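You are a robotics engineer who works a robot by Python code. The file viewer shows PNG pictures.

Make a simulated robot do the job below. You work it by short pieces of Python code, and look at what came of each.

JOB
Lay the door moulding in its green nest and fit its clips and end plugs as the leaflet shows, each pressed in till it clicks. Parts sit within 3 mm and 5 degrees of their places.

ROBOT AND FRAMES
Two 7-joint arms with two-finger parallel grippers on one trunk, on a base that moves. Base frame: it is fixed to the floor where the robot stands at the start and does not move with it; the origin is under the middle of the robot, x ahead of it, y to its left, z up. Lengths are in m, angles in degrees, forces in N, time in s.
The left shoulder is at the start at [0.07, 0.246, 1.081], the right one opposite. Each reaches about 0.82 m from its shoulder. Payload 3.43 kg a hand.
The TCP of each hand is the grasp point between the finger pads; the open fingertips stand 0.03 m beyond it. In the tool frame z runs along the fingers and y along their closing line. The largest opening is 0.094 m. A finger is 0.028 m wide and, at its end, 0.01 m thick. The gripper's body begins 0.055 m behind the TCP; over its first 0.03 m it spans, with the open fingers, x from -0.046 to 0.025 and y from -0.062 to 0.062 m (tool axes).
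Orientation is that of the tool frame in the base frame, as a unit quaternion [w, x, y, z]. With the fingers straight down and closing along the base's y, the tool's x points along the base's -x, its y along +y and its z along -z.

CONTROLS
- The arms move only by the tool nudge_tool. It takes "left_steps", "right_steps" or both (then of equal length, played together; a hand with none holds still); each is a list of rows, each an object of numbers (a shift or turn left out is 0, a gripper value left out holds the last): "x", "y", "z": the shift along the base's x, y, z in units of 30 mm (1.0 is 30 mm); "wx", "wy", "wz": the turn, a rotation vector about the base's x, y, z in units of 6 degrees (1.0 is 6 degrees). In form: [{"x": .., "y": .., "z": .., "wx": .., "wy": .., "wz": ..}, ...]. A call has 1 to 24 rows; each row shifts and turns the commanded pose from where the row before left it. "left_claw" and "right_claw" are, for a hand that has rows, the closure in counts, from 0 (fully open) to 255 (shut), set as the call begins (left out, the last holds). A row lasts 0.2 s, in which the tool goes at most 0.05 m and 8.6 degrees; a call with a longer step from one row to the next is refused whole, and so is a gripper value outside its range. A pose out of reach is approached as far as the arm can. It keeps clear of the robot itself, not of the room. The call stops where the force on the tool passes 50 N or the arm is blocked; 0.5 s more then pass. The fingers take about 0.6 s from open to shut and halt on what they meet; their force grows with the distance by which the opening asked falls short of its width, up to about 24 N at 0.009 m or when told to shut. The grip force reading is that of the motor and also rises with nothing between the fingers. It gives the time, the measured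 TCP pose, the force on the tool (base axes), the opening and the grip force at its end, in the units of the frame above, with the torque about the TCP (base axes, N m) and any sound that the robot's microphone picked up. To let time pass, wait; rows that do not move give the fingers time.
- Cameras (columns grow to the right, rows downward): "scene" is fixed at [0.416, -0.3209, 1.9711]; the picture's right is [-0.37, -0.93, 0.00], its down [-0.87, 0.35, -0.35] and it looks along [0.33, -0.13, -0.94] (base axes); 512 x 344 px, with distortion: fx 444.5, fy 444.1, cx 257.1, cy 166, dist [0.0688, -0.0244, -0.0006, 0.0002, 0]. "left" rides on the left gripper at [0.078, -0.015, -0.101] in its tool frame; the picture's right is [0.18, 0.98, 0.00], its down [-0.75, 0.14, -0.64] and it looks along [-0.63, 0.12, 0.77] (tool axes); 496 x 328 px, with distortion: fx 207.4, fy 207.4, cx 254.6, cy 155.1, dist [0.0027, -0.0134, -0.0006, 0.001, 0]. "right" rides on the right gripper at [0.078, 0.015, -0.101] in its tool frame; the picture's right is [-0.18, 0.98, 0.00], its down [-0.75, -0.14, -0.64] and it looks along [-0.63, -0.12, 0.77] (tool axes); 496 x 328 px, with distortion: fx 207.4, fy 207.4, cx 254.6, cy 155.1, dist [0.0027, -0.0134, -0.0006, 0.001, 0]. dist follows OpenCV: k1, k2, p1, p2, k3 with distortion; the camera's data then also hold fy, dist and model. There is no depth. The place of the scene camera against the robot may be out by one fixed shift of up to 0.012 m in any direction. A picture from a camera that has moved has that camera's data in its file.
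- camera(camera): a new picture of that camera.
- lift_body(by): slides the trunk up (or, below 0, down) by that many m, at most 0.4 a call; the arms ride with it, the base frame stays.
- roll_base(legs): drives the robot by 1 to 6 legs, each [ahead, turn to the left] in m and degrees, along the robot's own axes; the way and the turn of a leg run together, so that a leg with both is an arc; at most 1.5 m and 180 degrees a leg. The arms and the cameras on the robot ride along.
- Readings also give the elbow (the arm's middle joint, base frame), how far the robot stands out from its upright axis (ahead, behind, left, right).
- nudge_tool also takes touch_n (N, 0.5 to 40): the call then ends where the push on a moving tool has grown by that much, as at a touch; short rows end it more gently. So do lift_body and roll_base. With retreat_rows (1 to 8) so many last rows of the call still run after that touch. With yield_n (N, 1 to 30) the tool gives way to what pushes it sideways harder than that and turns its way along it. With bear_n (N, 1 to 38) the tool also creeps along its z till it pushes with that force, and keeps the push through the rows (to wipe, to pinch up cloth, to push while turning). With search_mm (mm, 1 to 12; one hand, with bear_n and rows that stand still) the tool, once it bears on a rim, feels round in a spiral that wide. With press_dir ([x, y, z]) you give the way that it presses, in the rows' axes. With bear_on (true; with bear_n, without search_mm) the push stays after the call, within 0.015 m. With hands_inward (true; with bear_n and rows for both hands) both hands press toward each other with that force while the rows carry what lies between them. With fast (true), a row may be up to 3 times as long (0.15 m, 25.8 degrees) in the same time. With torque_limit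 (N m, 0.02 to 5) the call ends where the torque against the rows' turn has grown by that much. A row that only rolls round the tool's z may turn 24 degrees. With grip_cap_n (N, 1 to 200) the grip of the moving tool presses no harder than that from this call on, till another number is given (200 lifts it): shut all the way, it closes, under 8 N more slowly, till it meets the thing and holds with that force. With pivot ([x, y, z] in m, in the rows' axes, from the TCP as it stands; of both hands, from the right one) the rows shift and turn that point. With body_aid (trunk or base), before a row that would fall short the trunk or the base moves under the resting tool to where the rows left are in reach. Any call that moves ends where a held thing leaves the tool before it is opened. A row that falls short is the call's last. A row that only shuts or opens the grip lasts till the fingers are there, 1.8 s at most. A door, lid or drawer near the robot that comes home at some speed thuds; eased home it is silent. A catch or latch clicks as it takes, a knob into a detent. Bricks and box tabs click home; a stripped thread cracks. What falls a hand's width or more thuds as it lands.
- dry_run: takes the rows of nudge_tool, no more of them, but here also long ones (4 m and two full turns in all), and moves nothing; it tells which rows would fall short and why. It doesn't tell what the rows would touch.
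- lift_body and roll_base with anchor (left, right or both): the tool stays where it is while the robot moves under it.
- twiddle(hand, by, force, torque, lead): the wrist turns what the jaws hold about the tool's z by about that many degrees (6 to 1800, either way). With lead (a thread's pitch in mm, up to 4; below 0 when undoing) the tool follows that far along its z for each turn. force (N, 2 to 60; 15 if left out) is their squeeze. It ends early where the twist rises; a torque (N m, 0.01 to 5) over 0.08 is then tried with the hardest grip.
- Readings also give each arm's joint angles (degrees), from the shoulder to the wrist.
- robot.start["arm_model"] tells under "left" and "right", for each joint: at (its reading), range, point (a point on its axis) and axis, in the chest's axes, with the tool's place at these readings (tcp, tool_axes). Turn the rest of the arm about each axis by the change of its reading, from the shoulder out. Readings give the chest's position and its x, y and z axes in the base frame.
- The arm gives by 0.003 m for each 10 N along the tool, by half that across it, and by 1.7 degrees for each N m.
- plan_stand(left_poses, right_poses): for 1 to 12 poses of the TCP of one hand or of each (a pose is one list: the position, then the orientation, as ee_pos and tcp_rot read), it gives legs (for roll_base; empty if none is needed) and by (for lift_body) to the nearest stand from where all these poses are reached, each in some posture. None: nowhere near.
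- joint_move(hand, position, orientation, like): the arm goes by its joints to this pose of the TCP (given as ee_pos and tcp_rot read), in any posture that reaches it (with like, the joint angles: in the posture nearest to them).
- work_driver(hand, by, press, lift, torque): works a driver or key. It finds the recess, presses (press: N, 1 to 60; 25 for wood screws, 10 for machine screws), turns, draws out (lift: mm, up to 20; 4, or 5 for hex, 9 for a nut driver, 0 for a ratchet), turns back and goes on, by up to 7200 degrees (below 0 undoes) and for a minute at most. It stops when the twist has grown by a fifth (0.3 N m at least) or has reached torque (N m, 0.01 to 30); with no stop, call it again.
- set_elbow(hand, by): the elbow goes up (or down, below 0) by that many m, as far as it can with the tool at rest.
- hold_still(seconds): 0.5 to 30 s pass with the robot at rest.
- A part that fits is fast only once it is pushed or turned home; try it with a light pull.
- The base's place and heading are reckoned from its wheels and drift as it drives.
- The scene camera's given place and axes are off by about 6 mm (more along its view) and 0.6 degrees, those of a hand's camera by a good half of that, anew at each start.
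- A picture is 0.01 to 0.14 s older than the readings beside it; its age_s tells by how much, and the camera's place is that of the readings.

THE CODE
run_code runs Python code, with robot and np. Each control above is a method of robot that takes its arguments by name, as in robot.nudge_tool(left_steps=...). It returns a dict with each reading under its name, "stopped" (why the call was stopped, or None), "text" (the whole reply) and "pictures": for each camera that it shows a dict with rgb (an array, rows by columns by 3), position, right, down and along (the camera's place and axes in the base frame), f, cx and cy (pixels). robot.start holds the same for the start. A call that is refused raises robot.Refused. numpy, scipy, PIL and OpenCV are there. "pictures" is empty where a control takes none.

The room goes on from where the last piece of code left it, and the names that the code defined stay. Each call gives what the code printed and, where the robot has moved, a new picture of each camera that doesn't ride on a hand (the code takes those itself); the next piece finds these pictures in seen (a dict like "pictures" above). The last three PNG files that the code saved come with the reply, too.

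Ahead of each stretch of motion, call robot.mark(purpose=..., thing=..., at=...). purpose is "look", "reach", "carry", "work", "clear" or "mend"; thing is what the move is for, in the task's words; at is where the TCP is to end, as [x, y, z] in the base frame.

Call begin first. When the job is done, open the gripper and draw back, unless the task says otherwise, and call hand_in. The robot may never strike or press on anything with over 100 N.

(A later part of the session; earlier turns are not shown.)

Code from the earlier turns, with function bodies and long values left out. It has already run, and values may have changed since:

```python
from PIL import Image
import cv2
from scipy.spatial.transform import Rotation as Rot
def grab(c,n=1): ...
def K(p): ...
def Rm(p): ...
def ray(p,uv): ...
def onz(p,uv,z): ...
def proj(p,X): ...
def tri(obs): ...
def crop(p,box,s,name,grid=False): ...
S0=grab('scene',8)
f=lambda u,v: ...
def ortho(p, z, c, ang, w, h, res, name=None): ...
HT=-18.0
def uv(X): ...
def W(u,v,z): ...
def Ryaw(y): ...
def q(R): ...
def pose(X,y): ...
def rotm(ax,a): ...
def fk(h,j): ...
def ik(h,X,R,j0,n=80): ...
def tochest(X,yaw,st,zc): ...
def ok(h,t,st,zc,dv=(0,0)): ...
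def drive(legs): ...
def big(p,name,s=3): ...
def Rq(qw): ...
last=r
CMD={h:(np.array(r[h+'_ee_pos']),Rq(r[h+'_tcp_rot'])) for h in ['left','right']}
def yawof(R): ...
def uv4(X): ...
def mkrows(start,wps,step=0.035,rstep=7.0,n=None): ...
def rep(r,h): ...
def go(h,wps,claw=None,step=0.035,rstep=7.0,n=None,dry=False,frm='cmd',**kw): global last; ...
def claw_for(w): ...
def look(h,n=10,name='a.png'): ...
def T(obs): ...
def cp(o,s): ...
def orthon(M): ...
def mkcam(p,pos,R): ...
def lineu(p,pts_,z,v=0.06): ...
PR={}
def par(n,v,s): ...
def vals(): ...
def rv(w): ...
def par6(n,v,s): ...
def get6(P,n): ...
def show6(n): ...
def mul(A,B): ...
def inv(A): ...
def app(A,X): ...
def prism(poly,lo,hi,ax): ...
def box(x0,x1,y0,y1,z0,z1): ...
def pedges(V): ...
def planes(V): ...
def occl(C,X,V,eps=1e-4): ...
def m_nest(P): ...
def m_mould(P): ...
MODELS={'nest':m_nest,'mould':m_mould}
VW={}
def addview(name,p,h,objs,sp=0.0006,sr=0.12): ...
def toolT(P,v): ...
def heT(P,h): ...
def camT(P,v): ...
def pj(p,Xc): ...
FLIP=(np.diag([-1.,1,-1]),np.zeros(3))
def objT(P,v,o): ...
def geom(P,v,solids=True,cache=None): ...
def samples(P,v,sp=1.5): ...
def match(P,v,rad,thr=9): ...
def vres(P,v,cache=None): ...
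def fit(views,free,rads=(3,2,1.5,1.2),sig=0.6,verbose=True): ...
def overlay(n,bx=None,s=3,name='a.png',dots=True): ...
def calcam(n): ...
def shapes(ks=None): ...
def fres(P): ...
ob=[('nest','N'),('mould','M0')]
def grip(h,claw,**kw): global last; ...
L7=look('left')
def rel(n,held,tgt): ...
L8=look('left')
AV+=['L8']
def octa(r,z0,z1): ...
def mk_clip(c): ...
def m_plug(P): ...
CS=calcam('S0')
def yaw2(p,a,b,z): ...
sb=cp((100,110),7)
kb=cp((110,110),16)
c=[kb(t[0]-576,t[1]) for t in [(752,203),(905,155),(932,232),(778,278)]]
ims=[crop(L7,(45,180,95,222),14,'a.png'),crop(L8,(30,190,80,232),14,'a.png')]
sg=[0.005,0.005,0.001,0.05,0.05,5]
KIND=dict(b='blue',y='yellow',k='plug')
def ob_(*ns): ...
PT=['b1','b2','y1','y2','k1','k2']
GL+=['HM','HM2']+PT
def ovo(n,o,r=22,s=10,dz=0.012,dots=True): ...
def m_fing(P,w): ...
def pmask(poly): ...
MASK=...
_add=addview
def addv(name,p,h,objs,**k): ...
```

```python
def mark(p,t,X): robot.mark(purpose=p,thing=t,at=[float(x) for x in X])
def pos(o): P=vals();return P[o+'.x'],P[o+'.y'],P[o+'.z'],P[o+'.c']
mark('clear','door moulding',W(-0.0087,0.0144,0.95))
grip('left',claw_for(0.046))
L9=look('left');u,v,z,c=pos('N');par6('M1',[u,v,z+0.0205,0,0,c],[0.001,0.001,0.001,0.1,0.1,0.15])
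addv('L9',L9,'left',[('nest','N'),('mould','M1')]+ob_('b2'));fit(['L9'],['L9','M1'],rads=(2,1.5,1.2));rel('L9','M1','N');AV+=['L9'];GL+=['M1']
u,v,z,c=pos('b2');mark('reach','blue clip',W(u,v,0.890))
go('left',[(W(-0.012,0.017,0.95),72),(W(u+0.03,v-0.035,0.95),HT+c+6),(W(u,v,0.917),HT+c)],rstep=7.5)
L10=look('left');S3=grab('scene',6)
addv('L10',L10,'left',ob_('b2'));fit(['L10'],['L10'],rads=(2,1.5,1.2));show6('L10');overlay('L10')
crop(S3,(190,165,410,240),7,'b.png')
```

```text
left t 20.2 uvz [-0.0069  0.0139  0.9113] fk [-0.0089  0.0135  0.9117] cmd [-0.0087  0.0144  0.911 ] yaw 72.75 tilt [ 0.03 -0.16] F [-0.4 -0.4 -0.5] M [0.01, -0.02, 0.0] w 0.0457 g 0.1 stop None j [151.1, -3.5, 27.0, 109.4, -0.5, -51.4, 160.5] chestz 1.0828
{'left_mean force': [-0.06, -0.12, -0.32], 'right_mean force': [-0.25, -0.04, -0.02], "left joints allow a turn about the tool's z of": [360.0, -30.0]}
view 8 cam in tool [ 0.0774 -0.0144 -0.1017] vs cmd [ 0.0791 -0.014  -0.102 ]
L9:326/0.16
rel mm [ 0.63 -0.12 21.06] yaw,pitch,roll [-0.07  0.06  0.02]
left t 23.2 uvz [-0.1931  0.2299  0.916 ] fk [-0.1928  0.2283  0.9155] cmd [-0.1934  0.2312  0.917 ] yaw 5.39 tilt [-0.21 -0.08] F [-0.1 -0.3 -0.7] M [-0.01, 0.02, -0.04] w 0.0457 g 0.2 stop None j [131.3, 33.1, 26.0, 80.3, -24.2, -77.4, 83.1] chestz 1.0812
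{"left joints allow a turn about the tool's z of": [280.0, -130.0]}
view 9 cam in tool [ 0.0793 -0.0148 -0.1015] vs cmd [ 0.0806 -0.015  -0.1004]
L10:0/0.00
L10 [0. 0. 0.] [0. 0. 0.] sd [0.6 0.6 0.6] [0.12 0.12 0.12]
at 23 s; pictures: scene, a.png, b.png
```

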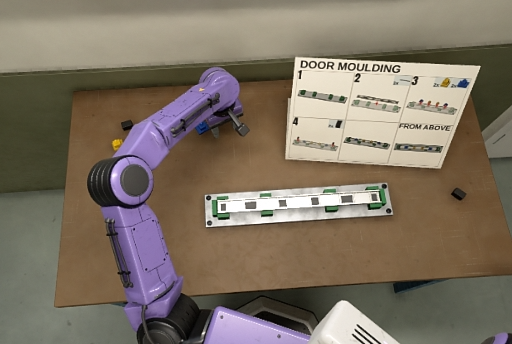

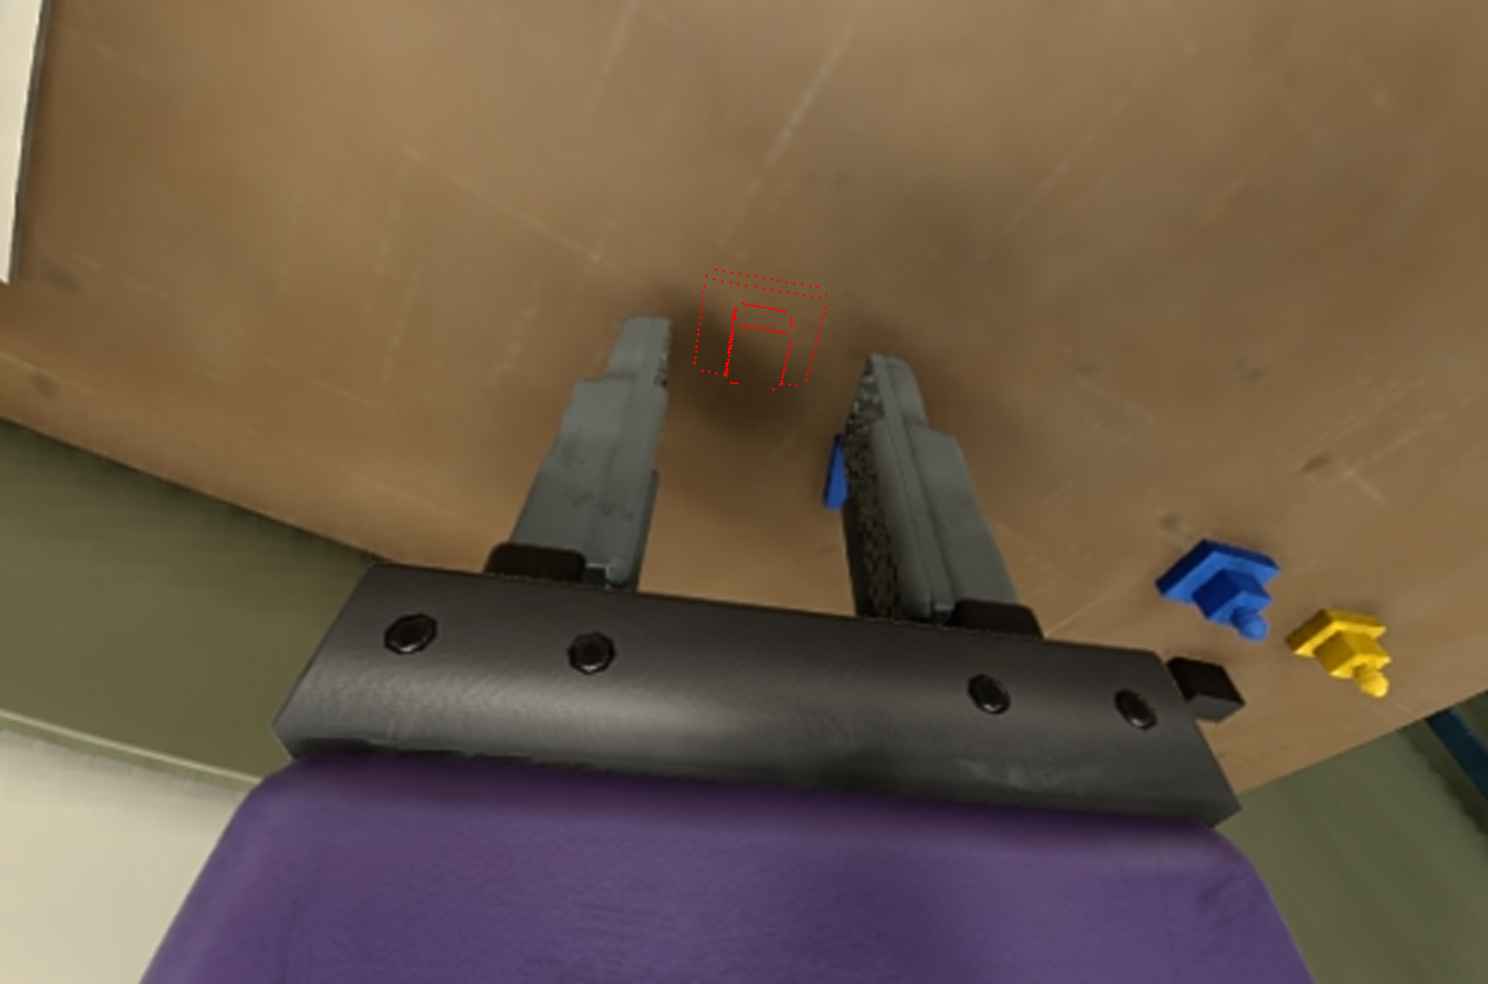

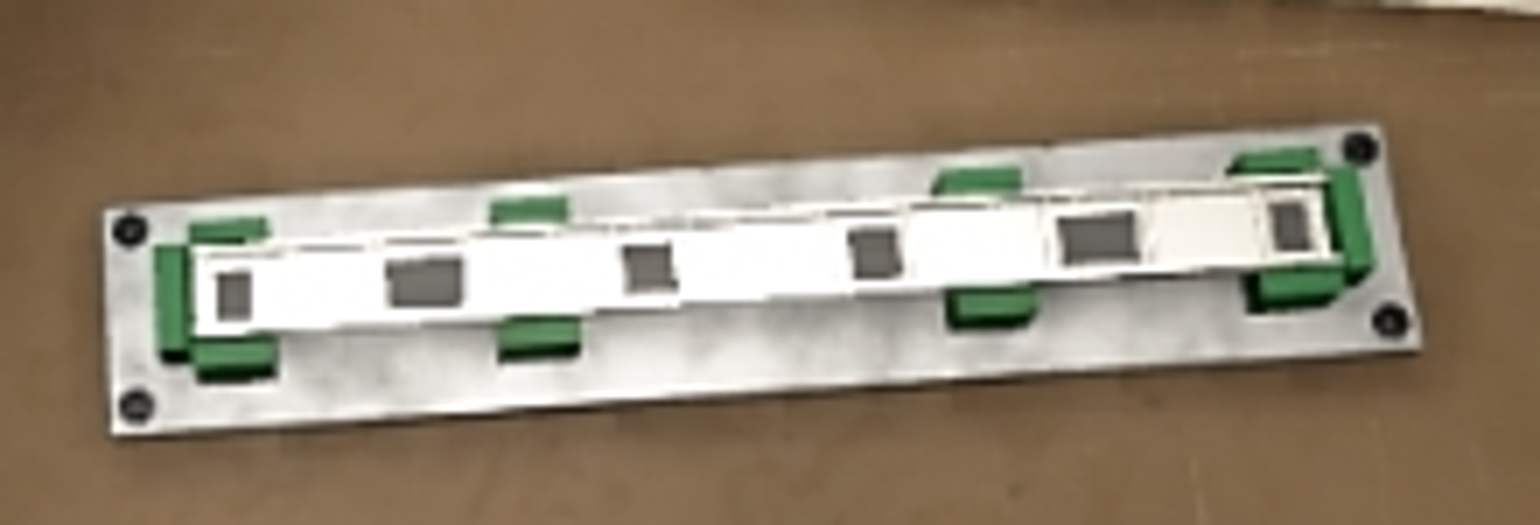

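```python
print(last['text'])
a=crop(S3,(180,108,240,150),14,'a.png');b=crop(S0,(180,108,240,150),14,'a.png')
Image.fromarray(np.hstack([np.array(a),np.array(b)])).save('a.png')
crop(L10,(255,125,315,185),14,'b.png')
big(L9,'c.png',2)
for zz in [0.028,0.032,0.036]:
    print(zz,proj(calcam('L7'),W(u,v,z+zz)),proj(calcam('L2'),W(u,v,z+zz)))
print(cp((45,180),14)(700-565,588-62),f(857,534))
```

```text
t: 23.2
left_ee_pos: [0.9458, -0.4219, 0.916]
left_tcp_rot: [0.0, -0.047, 0.999, 0.002]
left_wrist_force: [-0.2, 0.2, -0.7]
left_moment: [-0.01, 0.02, -0.04]
left_width: 0.0457
left_finger_force: 0.2
left_joint angles: [131.3, 33.1, 26.0, 80.3, -24.2, -77.4, 83.1]
left_elbow: [0.7539, -0.1768, 1.2261]
right_ee_pos: [0.3843, -0.9002, 1.135]
right_tcp_rot: [0.0, 0.329, 0.944, 0.001]
right_wrist_force: [-0.7, -0.7, 0.5]
right_moment: [-0.03, -0.01, 0.03]
right_width: 0.0941
right_finger_force: 0.1
right_joint angles: [169.6, -4.7, -29.7, 94.6, 37.6, -94.2, -2.2]
right_elbow: [0.2604, -0.5922, 1.3604]
left joints allow a turn about the tool's z of: [280.0, -130.0]
trunk travel left (down, up): [-0.661, 0.179]
robot x, y, heading: [0.2944, -0.3124, -38.4]
stands out: [0.64, 0.272, 0.468, 0.465]
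chest position: [0.2905, -0.313, 1.0812]
chest axes: [[0.7828, -0.6223, 0.0], [0.6223, 0.7828, 0.0004], [-0.0002, -0.0003, 1.0]]
0.028 [[ 57.34321143 212.95717225]] [[285.21737022 175.22822132]]
0.032 [[ 55.14788803 215.64652625]] [[285.47034124 176.83449332]]
0.036 [[ 52.91189783 218.39390452]] [[285.72753608 178.46738258]]
(54.17857142857143, 217.10714285714286) (285.3333333333333, 177.66666666666666)
at 23 s; pictures: a.png, b.png, c.png
```

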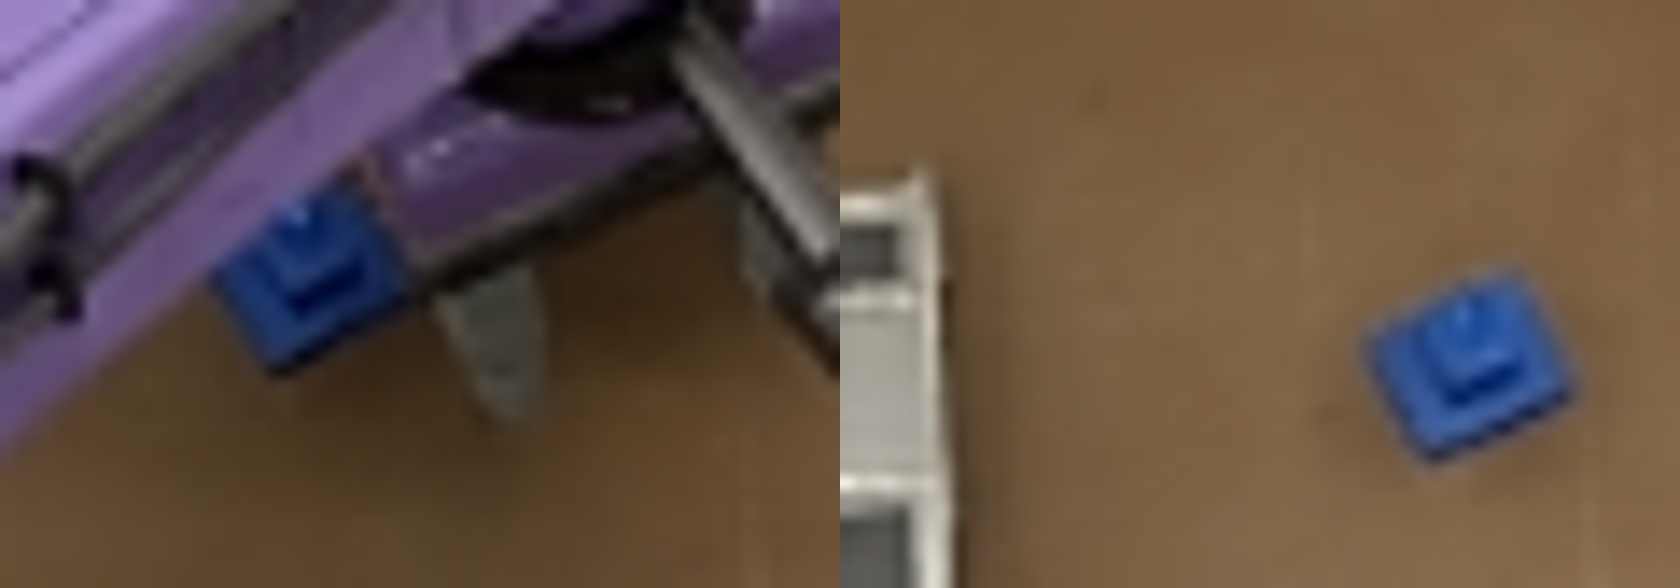

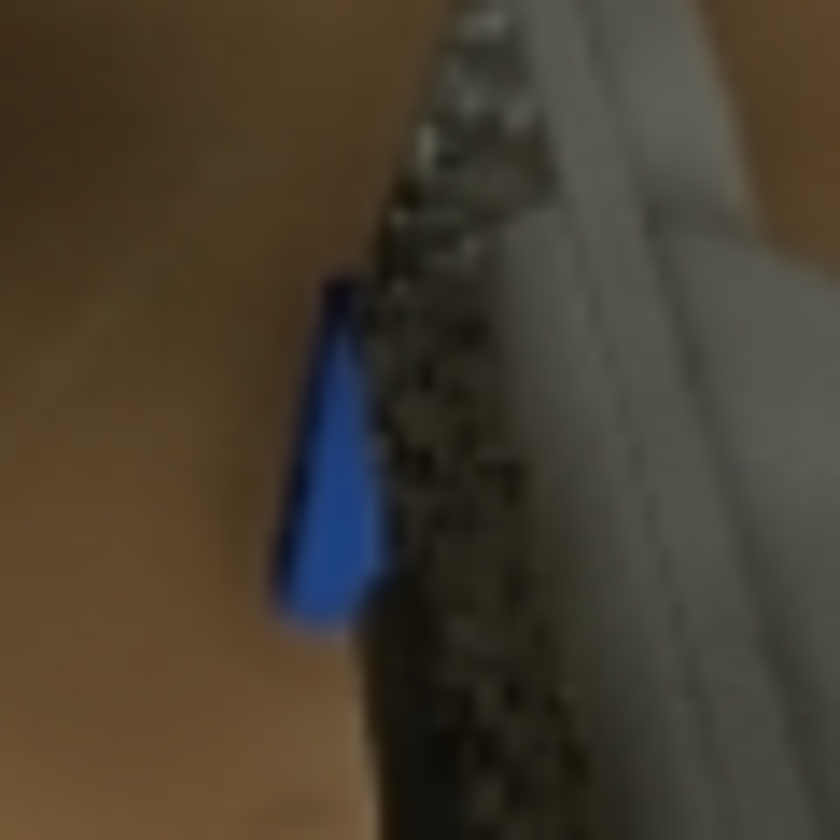

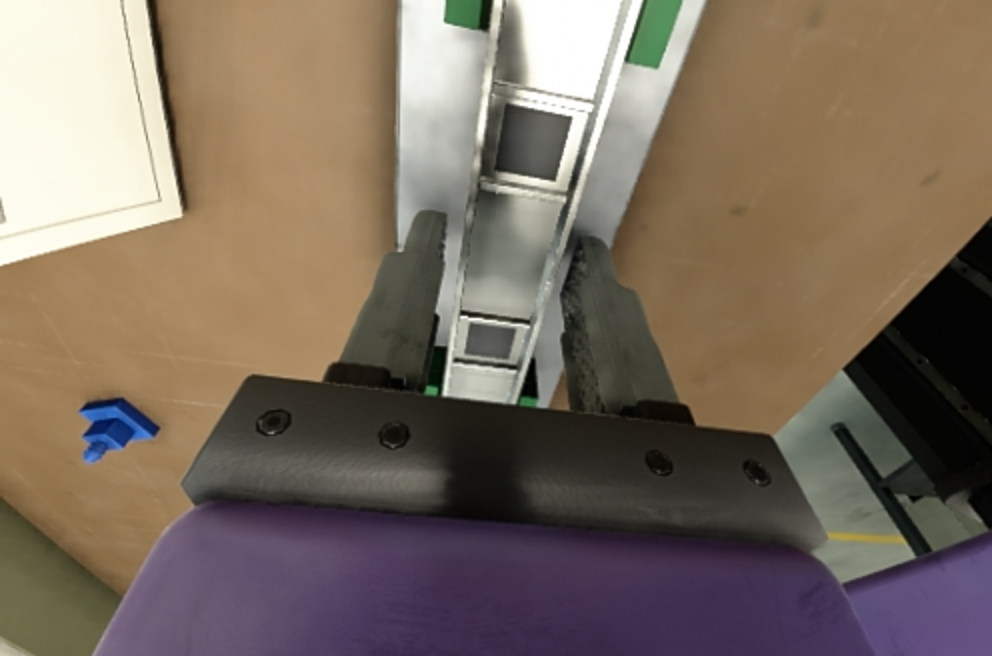

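```python
CS=calcam('S0');X=uv4(onz(CS,cp((180,108),14)(313,272),0.856));print(X)
par6('b3',[X[0],X[1],0.8492,0,0,26],[0.005,0.005,0.003,0.05,0.05,5])
VW['L10']['objs']=ob_('b3','b1','y2','k1')
addv('S3',S3,'scene',[('nest','N'),('mould','M1')]+ob_('b3'))
m=np.zeros((344,512),np.uint8);cv2.fillPoly(m,[np.array([(180,140),(206,119),(210,128),(240,115),(240,90),(180,90)],np.int32)],1);VW['S3']['mask']=m>0
fit(['S3','L10'],['b3'],rads=(3,2,1.5))
AV+=['L10','S3'];GL+=['b3']
fit(AV,AV+GL,rads=(1.5,1.2,1.0))
for n in ['b3','b1','y2','k1','N','M1','L10','he_left']:show6(n)
shapes('p1 p2 p3 a3 bx yx cy cz kx ky kz'.split())
Image.fromarray(np.hstack([ovo('L10','b3'),ovo('S3','b3'),ovo('L10','b1'),ovo('L10','y2')])).save('a.png')
```

```text
[-0.25662035  0.25441682  0.856     ]
S3:525/0.25 L10:244/0.53
L1:193/0.12 L2:827/0.13 L3:308/0.12 L4:283/0.12 L5:274/0.13 S0:767/0.13 R1:228/0.13 L6:258/0.12 L7:286/0.12 L8:300/0.12 L9:325/0.13 L10:265/0.13 S3:525/0.14
b3 [-257.7  254.6  848.9] [ 0.   -0.   28.65] sd [0.7 0.9 1.4] [0.05 0.05 1.06]
b1 [-405.2  221.   849.5] [ 0.    0.   14.63] sd [0.6 0.6 0.5] [0.05 0.05 0.72]
y2 [-488.7  214.5  849.2] [  0.     0.   111.31] sd [0.8 0.7 0.5] [0.05 0.05 1.03]
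k1 [-464.1  270.1  849.3] [  0.     0.   104.79] sd [0.9 0.7 0.6] [0.05 0.05 1.95]
N [ -9.   13.8 860.2] [-0.02 -0.03  0.72] sd [0.3 0.3 0.5] [0.05 0.04 0.07]
M1 [ -8.2  13.8 881.6] [-0.   -0.01  0.66] sd [0.3 0.3 0.5] [0.1  0.09 0.08]
L10 [ 0.1  0.3 -0.3] [ 0.   -0.07 -0.06] sd [0.5 0.5 0.5] [0.11 0.09 0.09]
he_left [3.3 1.  1.6] [0.02 0.19 0.28] sd [0.4 0.2 0.5] [0.06 0.08 0.08]
{'p1': ((41.9), (0.1)), 'p2': ((124.7), (0.3)), 'p3': ((195.4), (0.4)), 'a3': ((6.8), (0.3)), 'bx': ((16.8), (0.1)), 'yx': ((11.8), (0.2)), 'cy': ((14.2), (0.1)), 'cz': ((6.8), (0.1)), 'kx': ((7.7), (0.1)), 'ky': ((8.7), (0.1)), 'kz': ((19.6), (0.1))}
at 23 s; pictures: a.png
```

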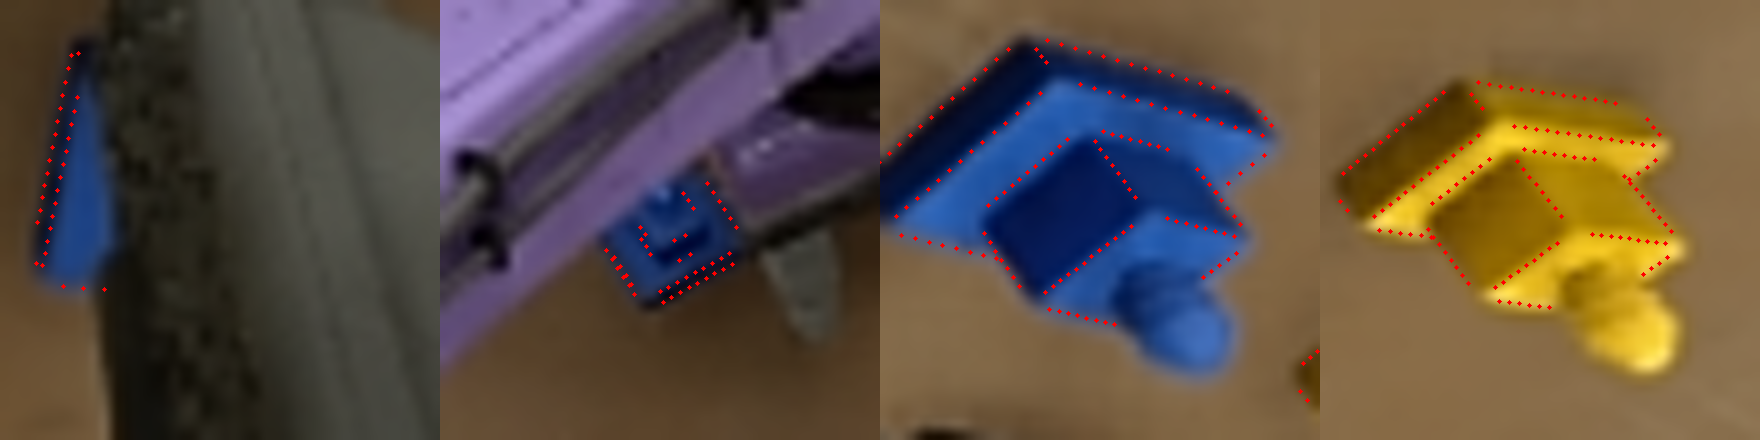

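```python
u,v,z,c=pos('b3');mark('reach','blue clip',W(u,v,0.890))
go('left',[(W(-0.21,0.237,0.93),6.5),(W(u,v,0.922),HT+c)],claw=claw_for(0.038),step=0.025)
NV=[10]
def snap(h,objs,free=(),rads=(3,2,1.5,1.2)):
    p=look(h);NV[0]+=1;n=h[0].upper()+str(NV[0]);addv(n,p,h,objs);fit([n],[n]+list(free),rads=rads);show6(n);return n
def intool(n,o):
    P=vals();A=mul(inv(mul(toolT(P,VW[n]),FLIP)),objT(P,VW[n],o));print(o,'in tool',(A[1]*1000).round(1),Rot.from_matrix(A[0]).as_euler('zyx',degrees=True).round(2));return A
def toolpose(n):
    A=mul(toolT(vals(),VW[n]),FLIP);e=Rot.from_matrix(A[0]).as_euler('zyx',degrees=True);print('tool',(A[1]*1000).round(1),e.round(2));return A[1],e
n=snap('left',ob_('b3','b1','y2','k1'),['b3']);show6('b3');intool(n,'b3');toolpose(n);overlay(n)
```

```text
left t 24.4 uvz [-0.2571  0.254   0.9207] fk [-0.2574  0.2526  0.9215] cmd [-0.2577  0.2546  0.922 ] yaw 10.55 tilt [ 0.15 -0.06] F [ 0.  -0.4  0.3] M [0.03, 0.03, -0.01] w 0.0376 g 0.1 stop None j [132.1, 38.4, 22.9, 75.5, -23.4, -80.5, 80.7] chestz 1.0808
{"left joints allow a turn about the tool's z of": [280.0, -130.0]}
view 10 cam in tool [ 0.0779 -0.0149 -0.1025] vs cmd [ 0.0786 -0.0149 -0.1014]
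L11:355/0.19
L11 [ 0.6  0.  -0.2] [-0.   -0.   -0.08] sd [0.4 0.3 0.4] [0.11 0.08 0.07]
b3 [-258.1  255.1  848.1] [ 0.    0.   29.12] sd [0.4 0.4 0.9] [0.05 0.05 0.48]
b3 in tool [  2.1   0.5 -73.1] [-8.94e+01 -1.10e-01  6.00e-02]
tool [-256.8  253.5  921.3] [ 1.1851e+02 -1.0000e-01 -7.0000e-02]
at 24 s; pictures: scene, a.png
```

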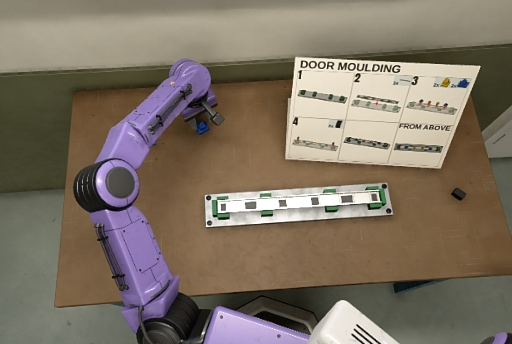

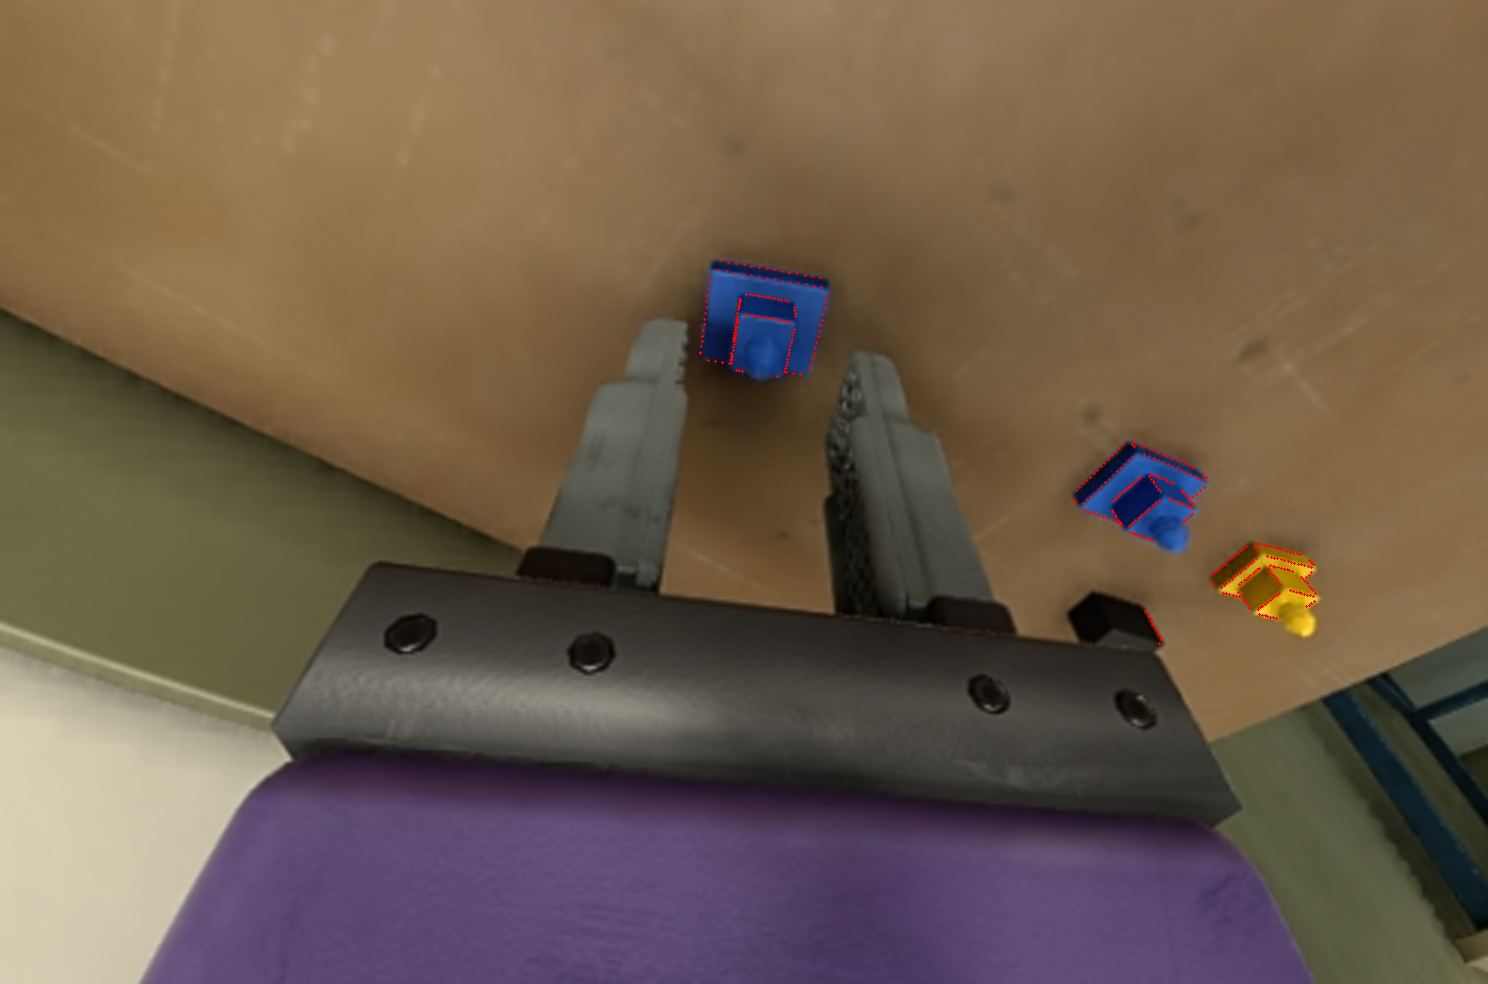

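```python
PR['b3.z'][1:]=[0.8492,0.0004];AV+=[n];fit(AV,AV+GL,rads=(1.2,1.0),verbose=False);show6('b3');show6('he_left')
def corr(h,n,u,v,z,yaw):
    X,e=toolpose(n);d=np.array([u,v,z])-X;dy=((yaw-(e[0]-90+HT))+180)%360-180
    return (W(*(uv4(CMD[h][0])+d)),yawof(CMD[h][1])+dy)
u,v,z,c=pos('b3')
go('left',[corr('left',n,u,v,z+0.041,HT+c)],step=0.015)
n=snap('left',ob_('b3','b1','y2','k1'));A=intool(n,'b3');overlay(n,(190,80,330,200),8,'b.png')
if np.abs(A[1][:2]).max()<0.0015 and len(VW[n]['m'][0])>200:
    AV+=[n];grip('left',255)
    par6('Hb3',[A[1][0],0,A[1][2],0,0,-90],[0.001,0.0005,0.0005,1,1,0.5]);n=snap('left',[('blue','Hb3')]+ob_('b1','y2','k1'),['Hb3']);show6('Hb3');overlay(n,(190,80,330,200),8)
```

```text
b3 [-257.9  254.7  849.1] [ 0.    0.   29.24] sd [0.4 0.5 0.4] [0.05 0.05 0.46]
he_left [3.4 1.  1.5] [0.03 0.19 0.27] sd [0.3 0.2 0.5] [0.06 0.08 0.08]
tool [-256.9  253.5  921.4] [ 1.1854e+02 -1.2000e-01 -7.0000e-02]
left t 25.6 uvz [-0.2573  0.2538  0.89  ] fk [-0.2584  0.2524  0.8895] cmd [-0.2587  0.2558  0.8907] yaw 11.14 tilt [-0.11 -0.05] F [ 0.1 -0.3  0.2] M [-0.02, 0.02, 0.01] w 0.0376 g 0.2 stop None j [129.0, 38.2, 22.1, 75.9, -25.3, -75.7, 79.6] chestz 1.0808
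{"left joints allow a turn about the tool's z of": [270.0, -130.0]}
view 11 cam in tool [ 0.0782 -0.0134 -0.1002] vs cmd [ 0.0807 -0.0135 -0.0995]
L12:375/0.18
L12 [0.2 0.4 0.3] [-0.01 -0.03 -0.03] sd [0.1 0.1 0.2] [0.11 0.06 0.04]
b3 in tool [  1.2  -0.6 -40.8] [-8.984e+01 -4.000e-02 -2.000e-02]
left t 26.1 uvz [-0.2586  0.256   0.8914] fk [-0.2584  0.2527  0.8905] cmd [-0.2587  0.2558  0.8907] yaw 11.59 tilt [-0.06 -0.15] F [ 0.3 -0.4 -0.1] M [-0.01, -0.02, 0.0] w 0.0151 g 23.7 stop None j [129.1, 38.1, 22.0, 75.8, -25.1, -75.8, 80.0] chestz 1.0808
{'left_mean force': [-0.06, -0.23, 0.03], 'right_mean force': [0.08, 0.04, -0.52], "left joints allow a turn about the tool's z of": [270.0, -130.0]}
view 12 cam in tool [ 0.0804 -0.0142 -0.1002] vs cmd [ 0.0801 -0.015  -0.101 ]
L13:303/0.17
L13 [ 0.3 -0.3 -0.4] [-0.01 -0.03 -0.  ] sd [0.4 0.2 0.4] [0.11 0.07 0.07]
Hb3 [  1.2  -0.  -40.8] [  0.17  -0.45 -90.08] sd [0.3 0.3 0.5] [0.83 0.59 0.41]
at 26 s; pictures: scene, b.png, a.png
```

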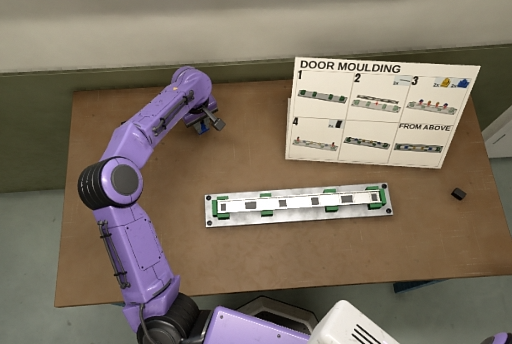

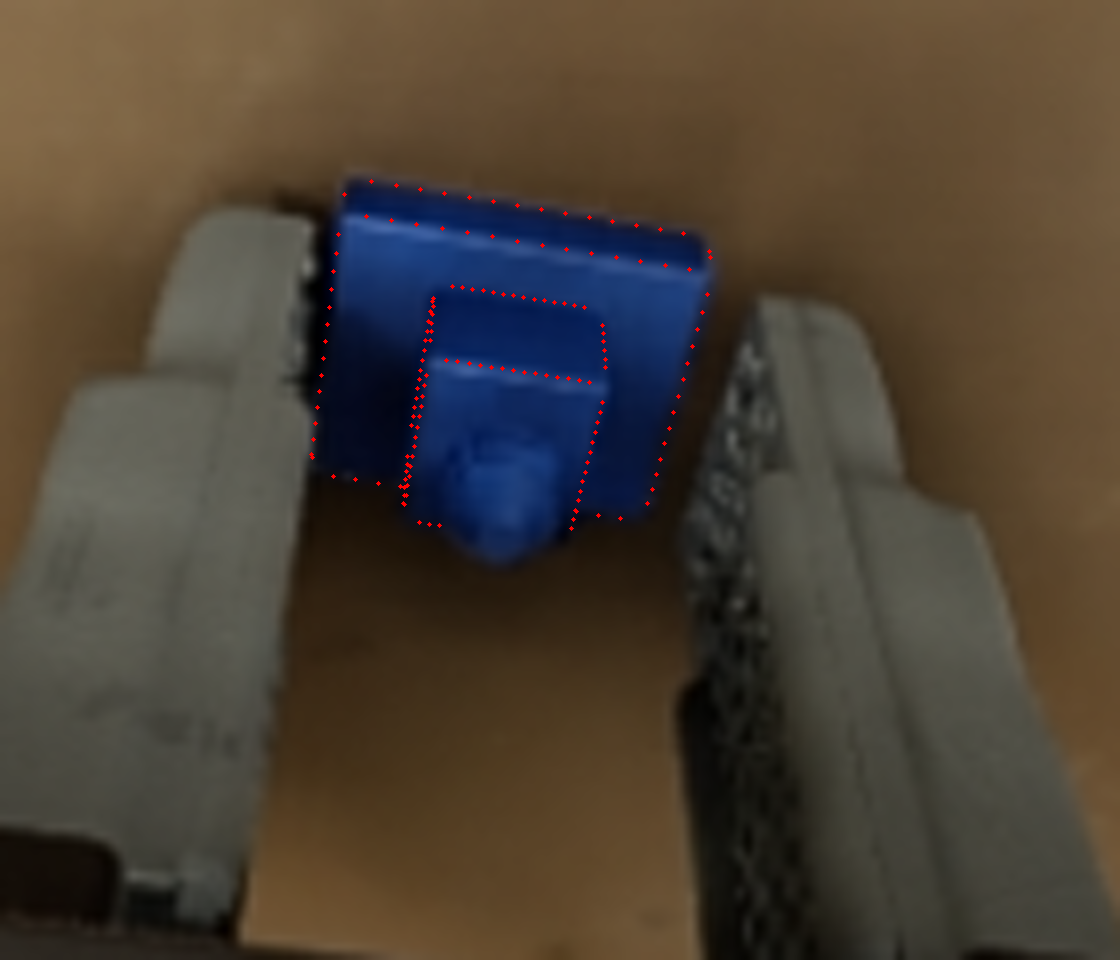

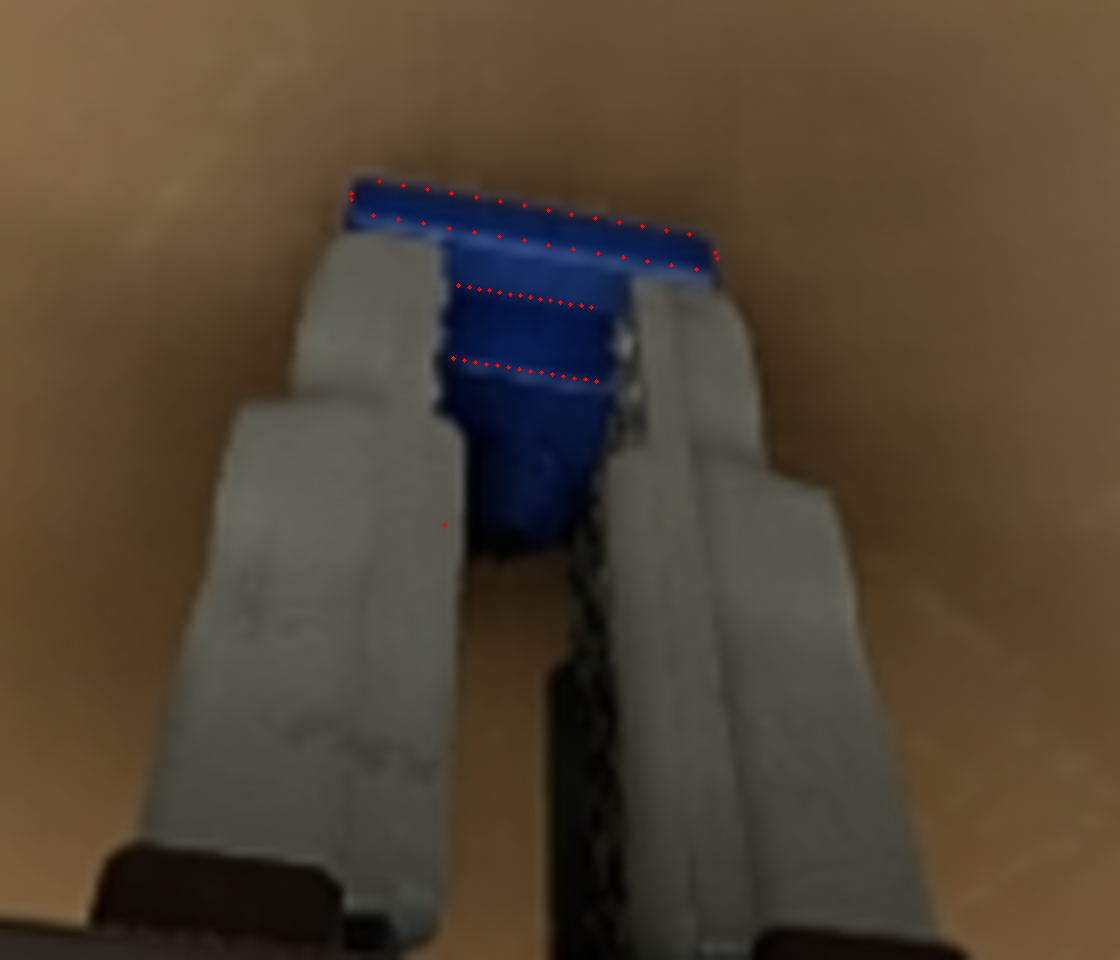

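```python
AV+=[n];GL+=['Hb3']
def seat(i,s):
    P=vals();X=app(get6(P,'M1'),np.array([[s*P['p'+str(i)],0,0]]))[0];return X,P['M1.c']
def tcp_for(held,i,s,quarter=0):
    P=vals();X,c=seat(i,s);H=get6(P,held);ang=c-P[held+'.c']+quarter
    T_=X-rv([0,0,ang])@H[1];return T_[0],T_[1],T_[2],ang-90+HT
def offs(n,held,i,s):
    P=vals();A=mul(inv(get6(P,'M1')),objT(P,VW[n],held));d=(A[1]-[s*P['p'+str(i)],0,0])*1000;print('off seat mm',d.round(2),Rot.from_matrix(A[0]).as_euler('zyx',degrees=True).round(2));return d
np.set_printoptions(suppress=True)
u,v,z,y=tcp_for('Hb3',2,1);print(u,v,z,y)
wp=[(W(-0.255,0.25,0.925),11),(W(-0.08,0.06,0.965),-6),(W(u-0.025,v+0.001,0.96),y),(W(u,v+0.001,z+0.017),y)]
go('left',wp,dry=True)
mark('carry','blue clip',W(u,v,z))
go('left',wp)
BASE=[('nest','N'),('mould','M1')]
n=snap('left',BASE+[('blue','Hb3')]);offs(n,'Hb3',2,1);toolpose(n);overlay(n);overlay(n,(190,80,330,200),8,'b.png')
```

```text
0.11646572034281855 0.014075563614655175 0.9224732402762441 -17.238702302819064
16 every row is in reach
left t 29.9 uvz [0.1166 0.0123 0.9398] fk [0.1171 0.0115 0.9395] cmd [0.1165 0.0151 0.9395] yaw -17.25 tilt [0.28 0.4 ] F [ 0.6 -0.2  0.4] M [-0.02, 0.02, -0.01] w 0.0151 g 24.2 stop None j [131.5, -3.7, 48.6, 83.0, -15.9, -74.8, 99.1] chestz 1.0803
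{"left joints allow a turn about the tool's z of": [330.0, -70.0]}
view 13 cam in tool [ 0.0767 -0.0155 -0.1006] vs cmd [ 0.0802 -0.0151 -0.1005]
L14:654/0.20
L14 [-1.  -0.8  0.2] [-0.09 -0.01 -0.06] sd [0.1 0.1 0.1] [0.08 0.04 0.03]
off seat mm [-0.41 -2.25 17.29] [-0.14 -0.05  0.67]
tool [115.9  11.7 939.8] [90.62 -0.23  0.23]
at 30 s; pictures: scene, a.png, b.png
```

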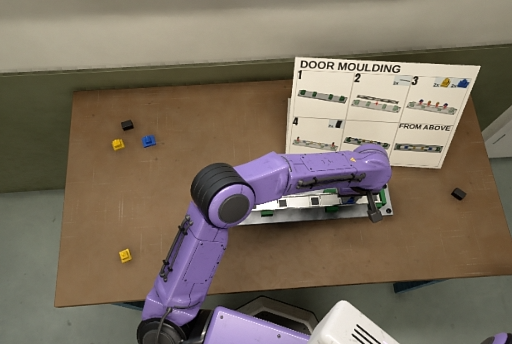

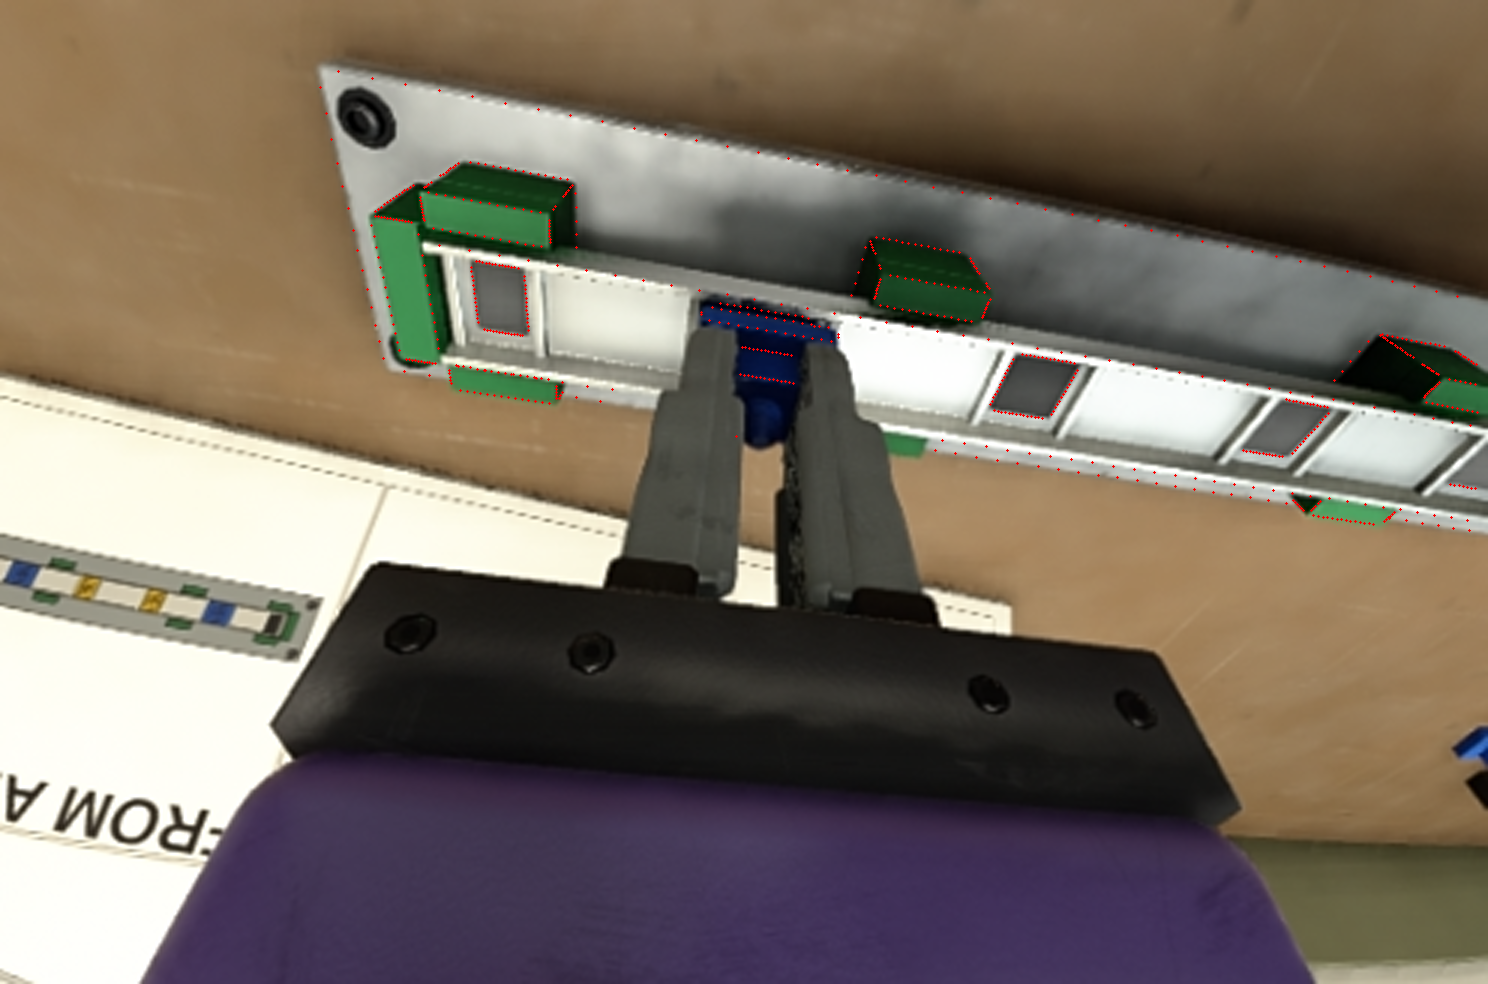

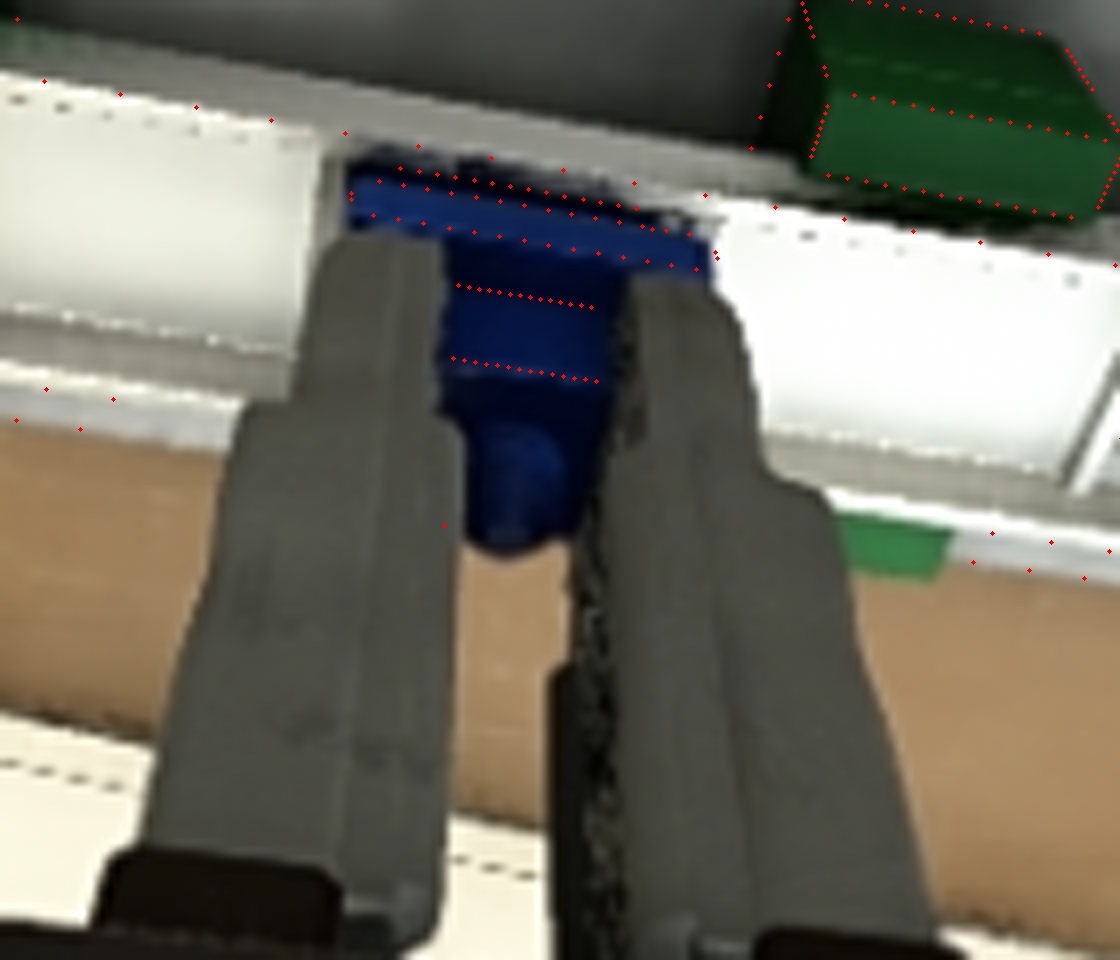

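```python
AV+=[n];fit(AV,AV+GL,rads=(1.2,1.0),verbose=False)
for k in ['N','M1','he_left','Hb3']:show6(k)
shapes('p1 p2 p3 a3 mh mw cy'.split());offs(n,'Hb3',2,1)
u,v,z,y=tcp_for('Hb3',2,1)
go('left',[corr('left',n,u,v,z+0.0115,y)],n=2)
n=snap('left',BASE+[('blue','Hb3')]);offs(n,'Hb3',2,1);overlay(n,(190,80,330,200),8,'a.png',False)
```

```text
N [ -8.6  13.8 860.6] [-0.02 -0.03  0.8 ] sd [0.3 0.3 0.4] [0.04 0.04 0.06]
M1 [ -8.1  13.7 881.4] [-0.02 -0.02  0.74] sd [0.3 0.3 0.4] [0.1  0.07 0.07]
he_left [3.6 1.  1.1] [0.06 0.19 0.22] sd [0.3 0.2 0.4] [0.05 0.07 0.07]
Hb3 [  1.   -0.1 -40.8] [  0.23   0.08 -90.09] sd [0.3 0.3 0.5] [0.8  0.57 0.4 ]
{'mw': ((17.0), (0.0)), 'mh': ((9.8), (0.1)), 'p1': ((42.0), (0.1)), 'p2': ((124.9), (0.3)), 'p3': ((195.9), (0.3)), 'a3': ((6.9), (0.1)), 'cy': ((14.2), (0.1))}
off seat mm [-0.21 -2.17 17.41] [-0.17  0.03  0.2 ]
tool [116.3  12.  939.7] [90.65 -0.22  0.27]
left t 30.6 uvz [0.1168 0.0164 0.9336] fk [0.1172 0.0148 0.9331] cmd [0.1168 0.0174 0.9336] yaw -17.25 tilt [0.17 0.38] F [-1.  -0.5  0.1] M [-0.01, 0.0, 0.0] w 0.0151 g 24.0 stop None j [130.7, -4.0, 48.1, 82.5, -16.3, -74.4, 98.6] chestz 1.0803
{"left joints allow a turn about the tool's z of": [330.0, -70.0]}
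view 14 cam in tool [ 0.0781 -0.0143 -0.1014] vs cmd [ 0.0799 -0.0138 -0.1009]
L15:648/0.18
L15 [-0.1 -0.4  0.1] [-0.04 -0.04 -0.02] sd [0.1 0.1 0.1] [0.08 0.04 0.02]
off seat mm [ 0.05  1.17 11.38] [-0.19  0.1   0.17]
at 31 s; pictures: scene, a.png
```

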